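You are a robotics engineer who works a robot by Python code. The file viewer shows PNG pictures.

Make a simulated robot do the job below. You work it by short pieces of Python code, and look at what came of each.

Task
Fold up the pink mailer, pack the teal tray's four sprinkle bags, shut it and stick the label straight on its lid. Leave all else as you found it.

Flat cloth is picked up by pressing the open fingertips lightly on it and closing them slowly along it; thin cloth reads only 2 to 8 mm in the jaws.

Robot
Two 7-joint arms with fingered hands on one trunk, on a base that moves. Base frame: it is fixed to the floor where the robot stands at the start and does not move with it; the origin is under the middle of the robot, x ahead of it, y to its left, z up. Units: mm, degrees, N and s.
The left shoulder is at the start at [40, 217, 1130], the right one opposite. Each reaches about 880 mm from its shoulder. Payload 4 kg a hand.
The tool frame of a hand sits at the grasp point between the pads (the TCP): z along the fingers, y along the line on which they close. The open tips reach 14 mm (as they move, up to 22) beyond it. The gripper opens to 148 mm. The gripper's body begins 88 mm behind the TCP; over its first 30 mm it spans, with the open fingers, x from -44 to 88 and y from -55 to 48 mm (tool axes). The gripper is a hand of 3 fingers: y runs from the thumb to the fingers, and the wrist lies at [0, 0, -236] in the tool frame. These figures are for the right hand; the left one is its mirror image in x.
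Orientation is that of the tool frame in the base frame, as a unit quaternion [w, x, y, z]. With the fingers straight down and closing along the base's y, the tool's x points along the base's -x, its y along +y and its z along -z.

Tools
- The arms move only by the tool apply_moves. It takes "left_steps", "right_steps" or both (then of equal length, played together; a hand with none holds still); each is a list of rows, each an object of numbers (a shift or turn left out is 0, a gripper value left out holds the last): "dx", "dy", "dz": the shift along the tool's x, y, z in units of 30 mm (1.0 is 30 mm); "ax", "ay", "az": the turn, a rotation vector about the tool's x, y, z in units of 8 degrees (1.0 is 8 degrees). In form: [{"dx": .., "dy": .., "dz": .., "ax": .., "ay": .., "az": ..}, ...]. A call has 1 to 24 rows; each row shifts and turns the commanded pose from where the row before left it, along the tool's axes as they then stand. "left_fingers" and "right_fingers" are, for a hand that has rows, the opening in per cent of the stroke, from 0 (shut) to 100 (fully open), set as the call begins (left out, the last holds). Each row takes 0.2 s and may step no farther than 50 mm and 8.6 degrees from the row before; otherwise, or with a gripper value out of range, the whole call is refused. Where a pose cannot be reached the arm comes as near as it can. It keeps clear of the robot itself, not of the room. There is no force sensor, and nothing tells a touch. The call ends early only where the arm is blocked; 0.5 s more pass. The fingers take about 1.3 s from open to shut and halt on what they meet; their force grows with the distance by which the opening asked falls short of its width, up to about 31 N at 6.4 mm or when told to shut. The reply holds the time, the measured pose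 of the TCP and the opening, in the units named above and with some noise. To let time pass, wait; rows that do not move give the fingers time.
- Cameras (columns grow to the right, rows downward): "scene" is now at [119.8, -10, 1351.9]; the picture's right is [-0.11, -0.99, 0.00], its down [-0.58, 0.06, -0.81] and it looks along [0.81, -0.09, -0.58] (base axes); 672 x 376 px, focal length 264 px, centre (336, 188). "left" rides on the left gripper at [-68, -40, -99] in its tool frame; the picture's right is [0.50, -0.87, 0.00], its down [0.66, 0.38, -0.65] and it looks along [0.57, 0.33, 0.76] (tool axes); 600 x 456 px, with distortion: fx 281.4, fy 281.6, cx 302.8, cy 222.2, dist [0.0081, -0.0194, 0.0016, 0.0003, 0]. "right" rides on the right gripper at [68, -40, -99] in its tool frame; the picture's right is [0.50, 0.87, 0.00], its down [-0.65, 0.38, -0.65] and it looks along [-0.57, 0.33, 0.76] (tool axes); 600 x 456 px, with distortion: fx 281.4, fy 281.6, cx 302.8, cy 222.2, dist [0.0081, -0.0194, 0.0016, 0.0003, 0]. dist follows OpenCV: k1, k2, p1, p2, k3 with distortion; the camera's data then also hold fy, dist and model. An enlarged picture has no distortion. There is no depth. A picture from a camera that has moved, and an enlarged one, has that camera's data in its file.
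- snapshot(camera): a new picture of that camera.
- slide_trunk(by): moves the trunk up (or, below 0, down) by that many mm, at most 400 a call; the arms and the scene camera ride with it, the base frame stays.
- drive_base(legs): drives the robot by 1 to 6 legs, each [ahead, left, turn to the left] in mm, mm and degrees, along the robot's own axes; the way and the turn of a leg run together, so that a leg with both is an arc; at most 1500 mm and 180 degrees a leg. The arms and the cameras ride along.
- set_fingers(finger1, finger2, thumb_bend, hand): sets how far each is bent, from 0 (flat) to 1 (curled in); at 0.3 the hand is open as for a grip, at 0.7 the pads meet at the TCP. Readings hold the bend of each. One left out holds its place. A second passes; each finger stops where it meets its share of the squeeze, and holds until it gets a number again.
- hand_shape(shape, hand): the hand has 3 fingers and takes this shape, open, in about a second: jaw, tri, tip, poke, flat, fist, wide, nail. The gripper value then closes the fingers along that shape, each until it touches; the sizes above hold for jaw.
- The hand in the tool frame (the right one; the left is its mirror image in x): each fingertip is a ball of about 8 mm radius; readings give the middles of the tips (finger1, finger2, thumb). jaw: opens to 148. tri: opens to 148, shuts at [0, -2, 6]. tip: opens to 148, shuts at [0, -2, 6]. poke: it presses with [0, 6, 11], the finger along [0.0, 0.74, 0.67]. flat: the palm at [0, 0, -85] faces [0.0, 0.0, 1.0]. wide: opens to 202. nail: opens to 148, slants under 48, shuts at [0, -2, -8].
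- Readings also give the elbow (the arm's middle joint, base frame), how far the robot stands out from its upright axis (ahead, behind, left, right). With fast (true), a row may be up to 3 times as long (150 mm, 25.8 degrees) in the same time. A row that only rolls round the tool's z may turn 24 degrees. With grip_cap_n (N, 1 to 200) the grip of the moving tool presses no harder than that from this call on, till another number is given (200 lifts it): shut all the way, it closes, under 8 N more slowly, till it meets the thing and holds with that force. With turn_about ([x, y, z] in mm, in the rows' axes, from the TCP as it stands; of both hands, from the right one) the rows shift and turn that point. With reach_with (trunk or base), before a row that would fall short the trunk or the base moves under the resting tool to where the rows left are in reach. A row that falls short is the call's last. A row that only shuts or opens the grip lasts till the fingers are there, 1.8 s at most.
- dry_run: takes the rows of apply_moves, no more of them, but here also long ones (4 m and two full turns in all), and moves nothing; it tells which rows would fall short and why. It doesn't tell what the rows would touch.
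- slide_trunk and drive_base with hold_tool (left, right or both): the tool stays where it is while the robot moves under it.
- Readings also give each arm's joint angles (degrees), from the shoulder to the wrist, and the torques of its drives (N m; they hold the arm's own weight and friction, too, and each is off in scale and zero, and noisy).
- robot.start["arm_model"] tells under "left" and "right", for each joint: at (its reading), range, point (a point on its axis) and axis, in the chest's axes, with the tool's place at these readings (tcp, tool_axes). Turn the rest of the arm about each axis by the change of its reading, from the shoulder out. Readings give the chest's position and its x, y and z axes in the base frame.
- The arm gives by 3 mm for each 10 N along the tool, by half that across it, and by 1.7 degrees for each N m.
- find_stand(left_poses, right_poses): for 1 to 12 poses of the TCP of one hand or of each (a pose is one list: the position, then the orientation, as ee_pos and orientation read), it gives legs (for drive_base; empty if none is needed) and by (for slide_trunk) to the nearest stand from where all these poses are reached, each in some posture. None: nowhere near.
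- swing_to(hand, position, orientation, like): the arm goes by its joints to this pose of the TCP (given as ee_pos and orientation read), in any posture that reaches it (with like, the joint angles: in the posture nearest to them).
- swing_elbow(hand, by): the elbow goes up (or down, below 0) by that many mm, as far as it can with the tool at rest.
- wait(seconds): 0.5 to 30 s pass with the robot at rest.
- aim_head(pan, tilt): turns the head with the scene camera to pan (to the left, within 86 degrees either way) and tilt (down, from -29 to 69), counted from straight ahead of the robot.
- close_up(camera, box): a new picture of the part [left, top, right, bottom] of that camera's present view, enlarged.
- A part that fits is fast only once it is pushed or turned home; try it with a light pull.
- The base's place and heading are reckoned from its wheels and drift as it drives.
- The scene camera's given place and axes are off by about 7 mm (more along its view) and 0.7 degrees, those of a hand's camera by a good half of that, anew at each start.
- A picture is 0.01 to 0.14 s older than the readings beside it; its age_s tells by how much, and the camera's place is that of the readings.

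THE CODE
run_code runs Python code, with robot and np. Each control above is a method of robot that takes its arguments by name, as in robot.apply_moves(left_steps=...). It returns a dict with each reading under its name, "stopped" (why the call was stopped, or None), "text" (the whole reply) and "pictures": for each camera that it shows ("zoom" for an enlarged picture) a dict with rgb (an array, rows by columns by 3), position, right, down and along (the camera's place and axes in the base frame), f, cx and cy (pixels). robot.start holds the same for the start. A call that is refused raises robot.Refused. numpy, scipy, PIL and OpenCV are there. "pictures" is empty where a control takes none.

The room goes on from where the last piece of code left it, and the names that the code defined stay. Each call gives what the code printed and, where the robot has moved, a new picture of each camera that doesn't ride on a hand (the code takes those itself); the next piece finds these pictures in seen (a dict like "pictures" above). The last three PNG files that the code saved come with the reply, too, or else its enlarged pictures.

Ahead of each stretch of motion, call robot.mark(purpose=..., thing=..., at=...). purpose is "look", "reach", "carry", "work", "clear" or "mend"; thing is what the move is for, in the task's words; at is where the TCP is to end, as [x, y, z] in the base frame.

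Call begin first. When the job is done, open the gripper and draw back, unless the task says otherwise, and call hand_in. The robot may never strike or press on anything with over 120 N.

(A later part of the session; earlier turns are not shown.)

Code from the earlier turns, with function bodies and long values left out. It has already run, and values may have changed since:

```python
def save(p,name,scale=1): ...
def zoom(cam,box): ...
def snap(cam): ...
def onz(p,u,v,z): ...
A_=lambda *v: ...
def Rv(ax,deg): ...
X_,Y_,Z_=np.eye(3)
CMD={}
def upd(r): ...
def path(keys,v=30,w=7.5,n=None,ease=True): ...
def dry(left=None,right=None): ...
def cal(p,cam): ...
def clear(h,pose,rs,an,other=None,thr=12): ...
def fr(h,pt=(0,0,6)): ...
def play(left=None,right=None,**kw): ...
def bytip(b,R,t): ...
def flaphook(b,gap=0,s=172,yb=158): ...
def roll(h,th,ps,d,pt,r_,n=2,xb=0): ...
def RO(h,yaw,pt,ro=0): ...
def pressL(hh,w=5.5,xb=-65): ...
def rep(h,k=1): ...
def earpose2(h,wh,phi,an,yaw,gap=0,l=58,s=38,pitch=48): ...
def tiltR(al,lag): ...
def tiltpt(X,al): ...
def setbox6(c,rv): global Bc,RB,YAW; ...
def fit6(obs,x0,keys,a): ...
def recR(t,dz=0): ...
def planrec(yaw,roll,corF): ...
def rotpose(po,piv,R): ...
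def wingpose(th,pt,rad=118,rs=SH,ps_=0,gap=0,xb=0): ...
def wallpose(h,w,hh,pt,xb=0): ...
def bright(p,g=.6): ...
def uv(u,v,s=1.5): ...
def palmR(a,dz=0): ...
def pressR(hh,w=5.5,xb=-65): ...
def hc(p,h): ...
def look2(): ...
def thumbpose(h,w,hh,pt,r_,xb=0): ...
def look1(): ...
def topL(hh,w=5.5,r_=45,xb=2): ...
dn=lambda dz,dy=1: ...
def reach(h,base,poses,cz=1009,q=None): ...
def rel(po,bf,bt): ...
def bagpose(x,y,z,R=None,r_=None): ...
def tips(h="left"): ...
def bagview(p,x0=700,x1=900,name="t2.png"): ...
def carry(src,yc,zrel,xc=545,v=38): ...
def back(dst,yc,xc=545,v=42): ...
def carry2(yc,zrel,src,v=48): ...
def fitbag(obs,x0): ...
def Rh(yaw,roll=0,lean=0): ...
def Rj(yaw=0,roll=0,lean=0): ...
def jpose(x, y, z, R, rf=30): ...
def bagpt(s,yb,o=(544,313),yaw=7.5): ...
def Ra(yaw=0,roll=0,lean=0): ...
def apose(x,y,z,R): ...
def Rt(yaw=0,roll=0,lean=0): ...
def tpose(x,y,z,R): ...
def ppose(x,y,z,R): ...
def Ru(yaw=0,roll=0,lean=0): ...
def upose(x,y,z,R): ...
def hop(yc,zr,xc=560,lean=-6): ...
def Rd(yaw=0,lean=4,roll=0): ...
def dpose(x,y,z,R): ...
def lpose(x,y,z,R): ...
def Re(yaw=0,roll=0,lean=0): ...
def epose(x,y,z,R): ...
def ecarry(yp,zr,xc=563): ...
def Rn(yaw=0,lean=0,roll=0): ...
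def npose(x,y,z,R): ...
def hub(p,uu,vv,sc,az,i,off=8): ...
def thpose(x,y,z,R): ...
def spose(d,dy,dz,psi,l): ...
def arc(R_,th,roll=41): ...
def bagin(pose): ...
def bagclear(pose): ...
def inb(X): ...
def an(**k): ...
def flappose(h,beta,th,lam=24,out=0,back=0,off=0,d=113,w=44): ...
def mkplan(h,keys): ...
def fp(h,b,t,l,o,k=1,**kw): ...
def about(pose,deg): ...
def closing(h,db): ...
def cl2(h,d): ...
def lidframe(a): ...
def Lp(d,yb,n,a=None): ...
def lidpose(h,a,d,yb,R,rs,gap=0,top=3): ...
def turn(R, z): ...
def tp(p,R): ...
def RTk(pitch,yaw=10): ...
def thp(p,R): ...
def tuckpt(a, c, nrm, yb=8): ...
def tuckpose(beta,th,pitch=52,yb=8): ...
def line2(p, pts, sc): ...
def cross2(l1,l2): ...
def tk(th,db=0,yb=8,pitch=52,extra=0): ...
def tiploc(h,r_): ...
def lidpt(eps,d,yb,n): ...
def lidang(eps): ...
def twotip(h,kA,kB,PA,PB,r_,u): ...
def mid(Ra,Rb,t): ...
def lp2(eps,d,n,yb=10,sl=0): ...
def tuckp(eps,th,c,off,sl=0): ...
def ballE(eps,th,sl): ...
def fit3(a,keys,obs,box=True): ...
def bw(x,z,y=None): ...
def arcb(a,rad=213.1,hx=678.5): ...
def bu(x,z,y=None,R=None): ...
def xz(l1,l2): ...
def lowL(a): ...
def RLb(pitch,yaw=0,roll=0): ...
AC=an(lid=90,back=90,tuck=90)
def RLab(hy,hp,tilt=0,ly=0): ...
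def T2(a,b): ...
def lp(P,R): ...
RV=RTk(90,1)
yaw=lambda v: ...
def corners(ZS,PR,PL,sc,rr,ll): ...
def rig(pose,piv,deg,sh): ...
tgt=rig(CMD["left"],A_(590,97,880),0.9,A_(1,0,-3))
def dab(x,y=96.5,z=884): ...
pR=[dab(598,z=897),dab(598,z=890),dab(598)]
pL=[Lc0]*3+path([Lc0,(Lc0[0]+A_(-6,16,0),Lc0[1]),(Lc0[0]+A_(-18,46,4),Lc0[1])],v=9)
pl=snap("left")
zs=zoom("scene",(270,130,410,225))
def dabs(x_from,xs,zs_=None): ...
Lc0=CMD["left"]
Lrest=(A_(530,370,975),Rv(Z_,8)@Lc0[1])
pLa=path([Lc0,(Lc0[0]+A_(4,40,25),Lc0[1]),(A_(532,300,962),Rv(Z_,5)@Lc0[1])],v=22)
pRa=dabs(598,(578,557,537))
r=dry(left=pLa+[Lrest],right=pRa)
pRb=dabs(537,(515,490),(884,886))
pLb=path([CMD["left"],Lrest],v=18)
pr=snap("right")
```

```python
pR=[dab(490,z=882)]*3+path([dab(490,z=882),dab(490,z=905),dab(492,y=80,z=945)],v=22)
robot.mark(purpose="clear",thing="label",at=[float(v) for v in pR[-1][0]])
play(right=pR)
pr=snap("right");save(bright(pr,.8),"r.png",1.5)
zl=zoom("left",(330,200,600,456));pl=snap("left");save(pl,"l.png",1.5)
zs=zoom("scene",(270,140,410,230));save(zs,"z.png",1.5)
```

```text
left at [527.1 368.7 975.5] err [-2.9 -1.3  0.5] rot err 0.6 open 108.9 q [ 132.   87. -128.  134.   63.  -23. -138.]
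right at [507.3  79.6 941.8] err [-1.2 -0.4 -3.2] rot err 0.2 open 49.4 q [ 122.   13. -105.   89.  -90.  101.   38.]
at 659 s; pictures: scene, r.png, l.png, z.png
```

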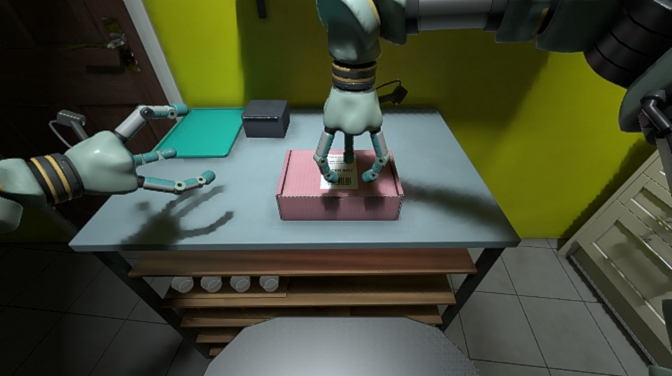

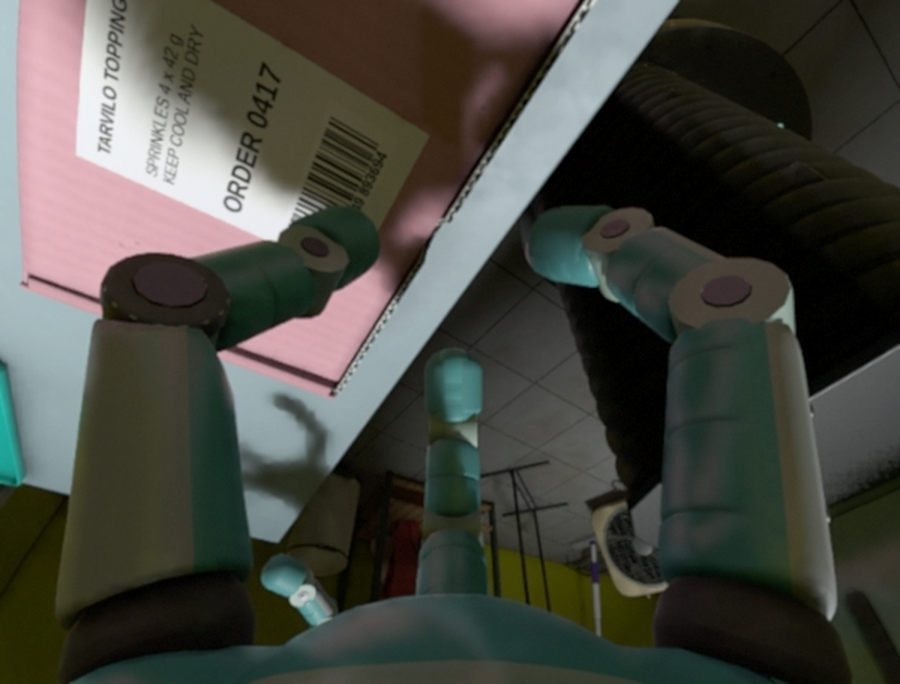

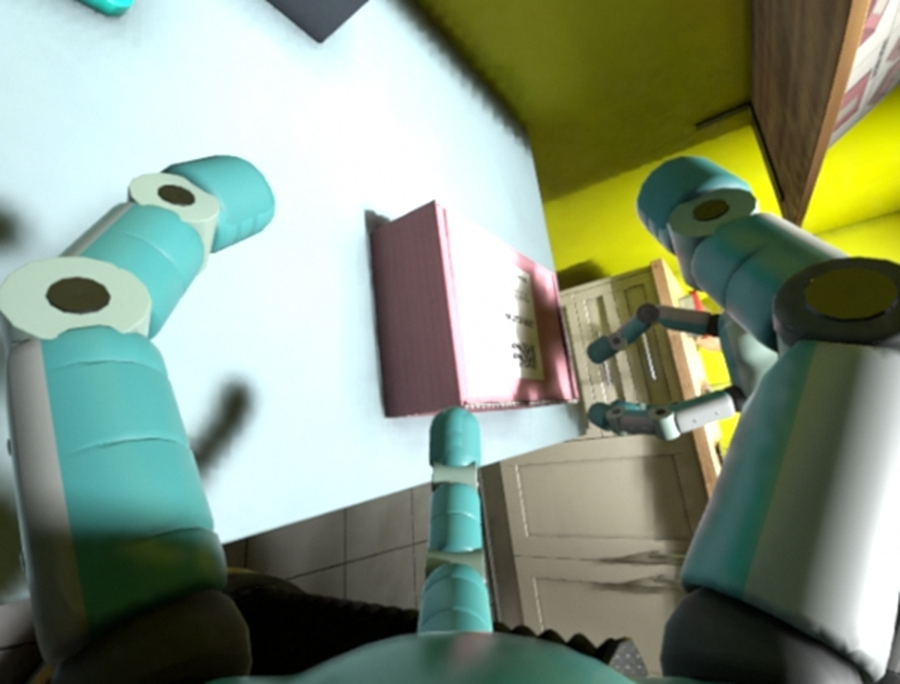

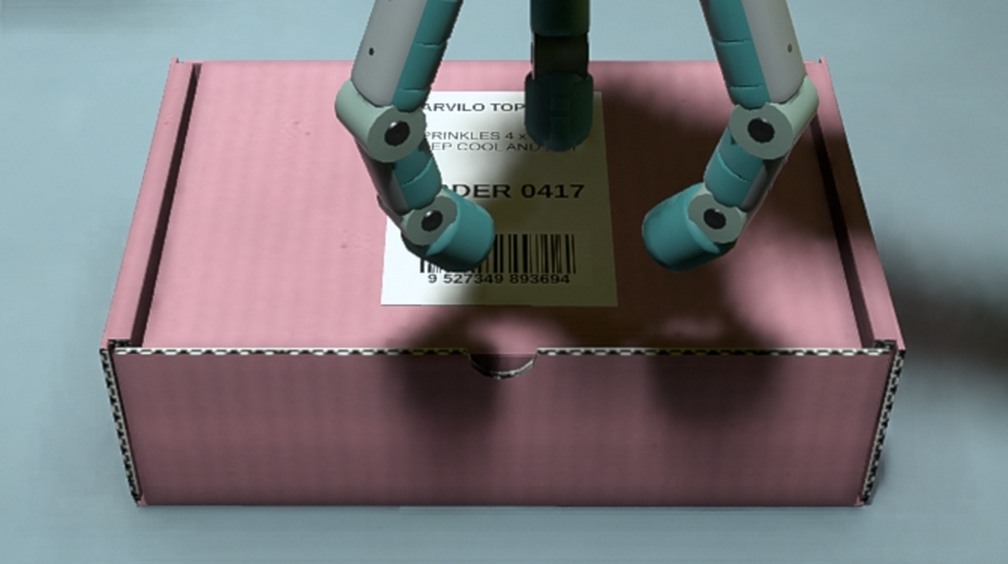

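```python
pR=path([CMD["right"],(A_(497,20,985),RTk(86,4)),(A_(470,-170,1010),RTk(75,12))],v=34)
r=dry(right=pR);assert "every row is in reach" in r["text"]
robot.mark(purpose="clear",thing="pink mailer",at=[float(v) for v in pR[-1][0]])
play(right=pR,rf=85)
zs=zoom("scene",(270,140,410,230));save(zs,"z.png",1.5)
zl=zoom("left",(230,120,400,290));save(zl,"l.png",1.6)
ps=snap("scene");save(ps,"s.png",2)
```

```text
every row is in reach
right fingertips at the last pose, as now bent (base frame): [[463.0, -201.0, 1000.0], [452.0, -145.0, 1000.0], [504.0, -163.0, 1013.0]]
left at [527.8 369.  973.7] err [-2.2 -1.  -1.3] rot err 0.6 open 108.9 q [ 132.   87. -128.  134.   63.  -23. -138.]
right at [ 470.1 -170.7 1008. ] err [ 0.1 -0.7 -2. ] rot err 0.4 open 122.4 q [ 139.   54. -111.  114. -100.  106.   12.]
at 661 s; pictures: scene, z.png, l.png, s.png
```

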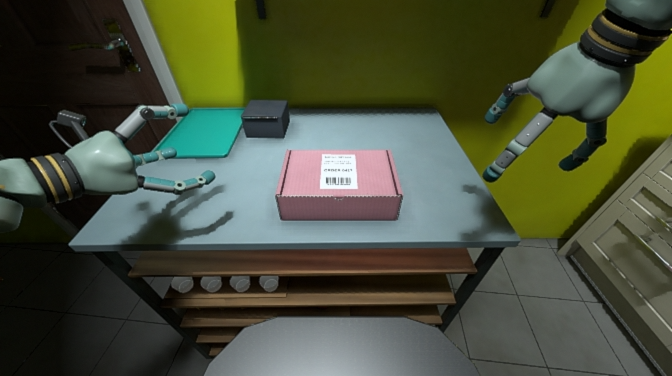

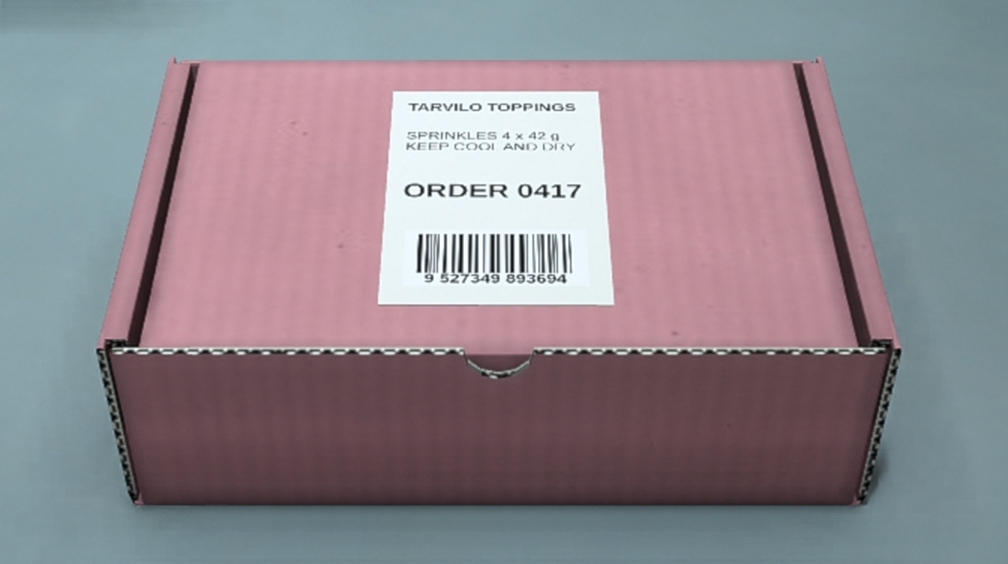

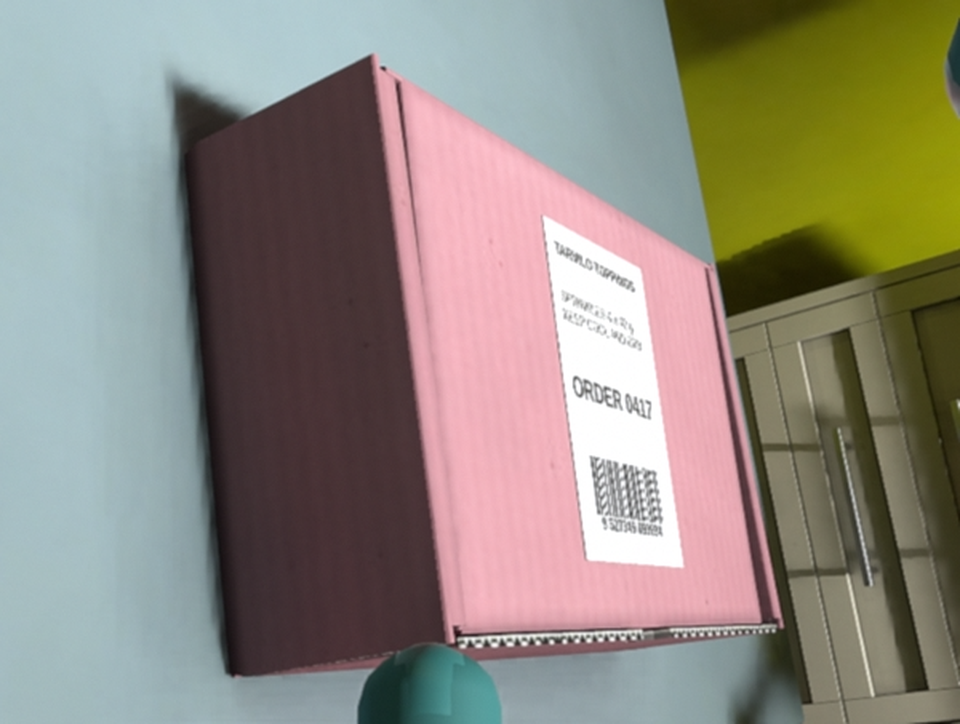

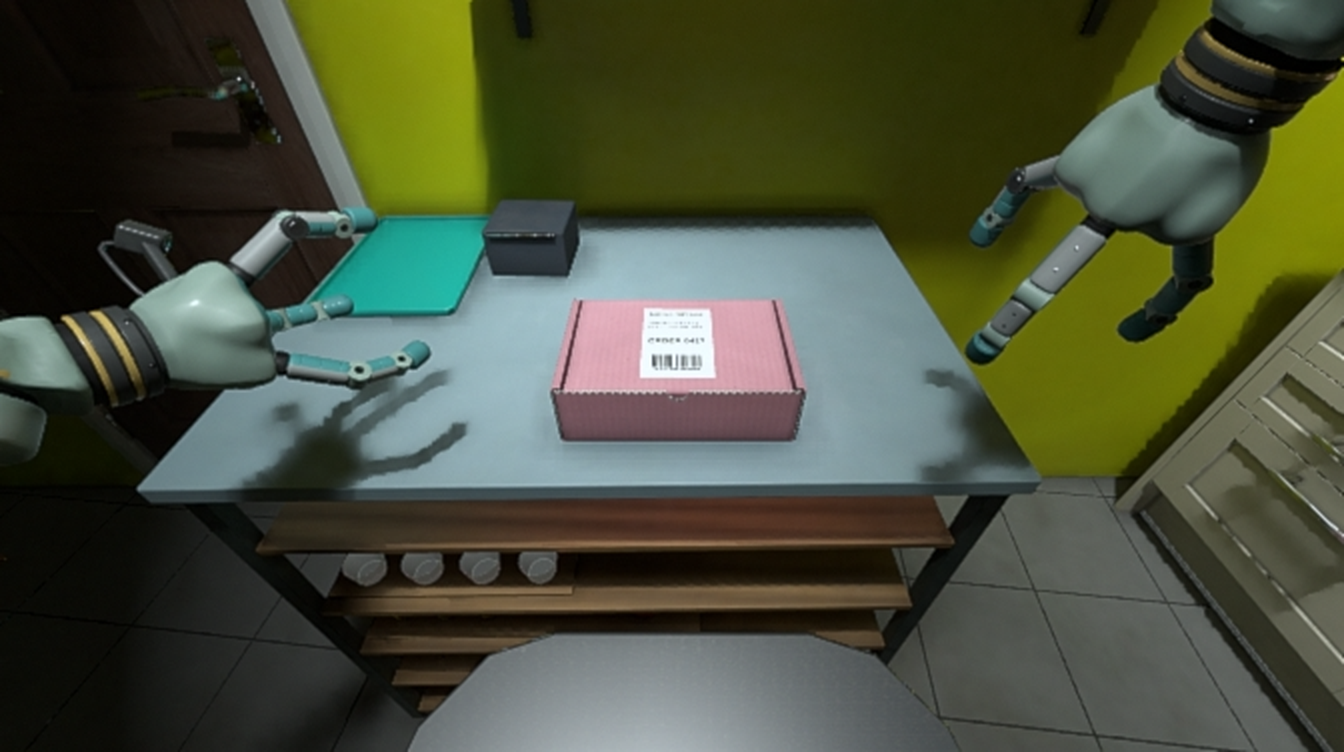

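```python
upd(robot.wait(seconds=4))
z2=zoom("scene",(270,140,410,230));save(z2,"z.png",1.5)
print("picture change",np.abs(z2["rgb"].astype(int)-zs["rgb"].astype(int)).mean())
ZS=cal(zs,"scene")
Lb=np.array([onz(ZS,*uv(*a),875) for a in ((378,304),(614,305),(598,92),(393,91))]);Ld=np.array([onz(ZS,*uv(*a),875) for a in ((139,347),(857,347),(793,62),(199,61))])
for nme,Q_ in (("label",Lb),("lid",Ld)): print(nme,Q_.mean(0),"long %.1f"%yaw(Q_[2]+Q_[3]-Q_[0]-Q_[1]),"cross %.1f"%(yaw(Q_[0]+Q_[3]-Q_[1]-Q_[2])-90),Q_[:,:2].round(0).tolist())
```

```text
picture change 1.0263160672070246
label [585.   97.6 875. ] long -0.7 cross -1.0 [[527.0, 136.0], [526.0, 61.0], [643.0, 59.0], [644.0, 135.0]]
lid [585.1  97.3 875. ] long -0.5 cross -0.7 [[508.0, 208.0], [506.0, -12.0], [661.0, -15.0], [664.0, 208.0]]
at 665 s; pictures: scene, z.png
```

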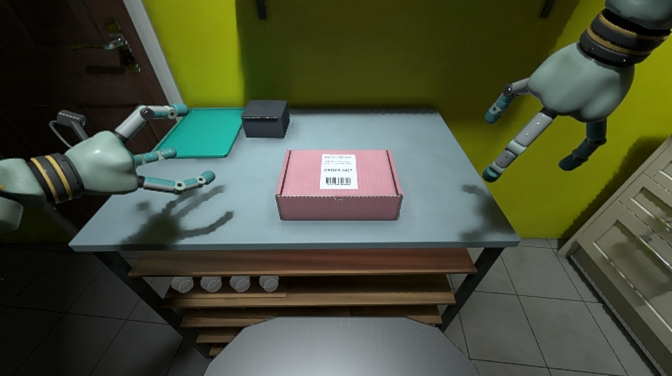

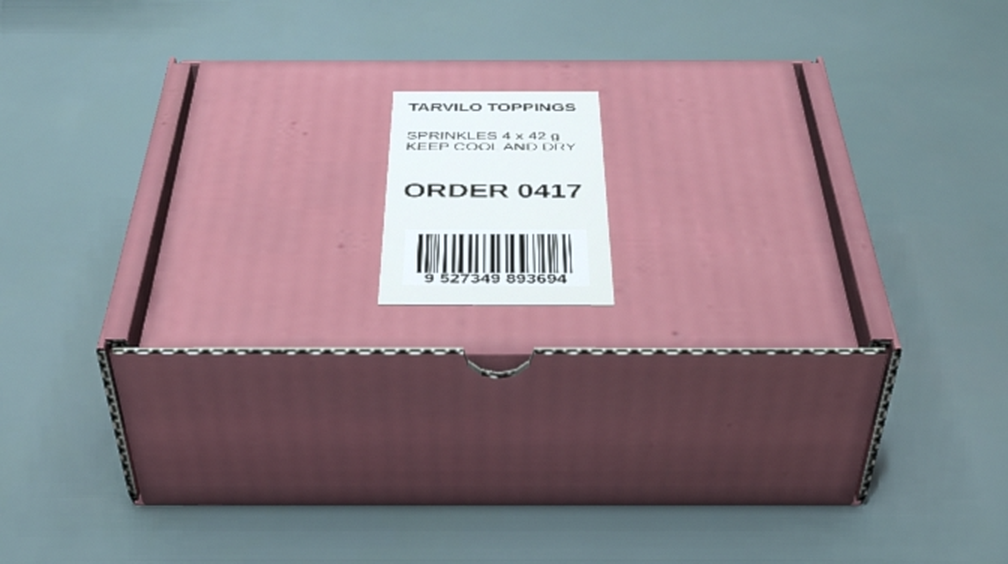

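Request:
hand_in()

```text
Handed in.
```

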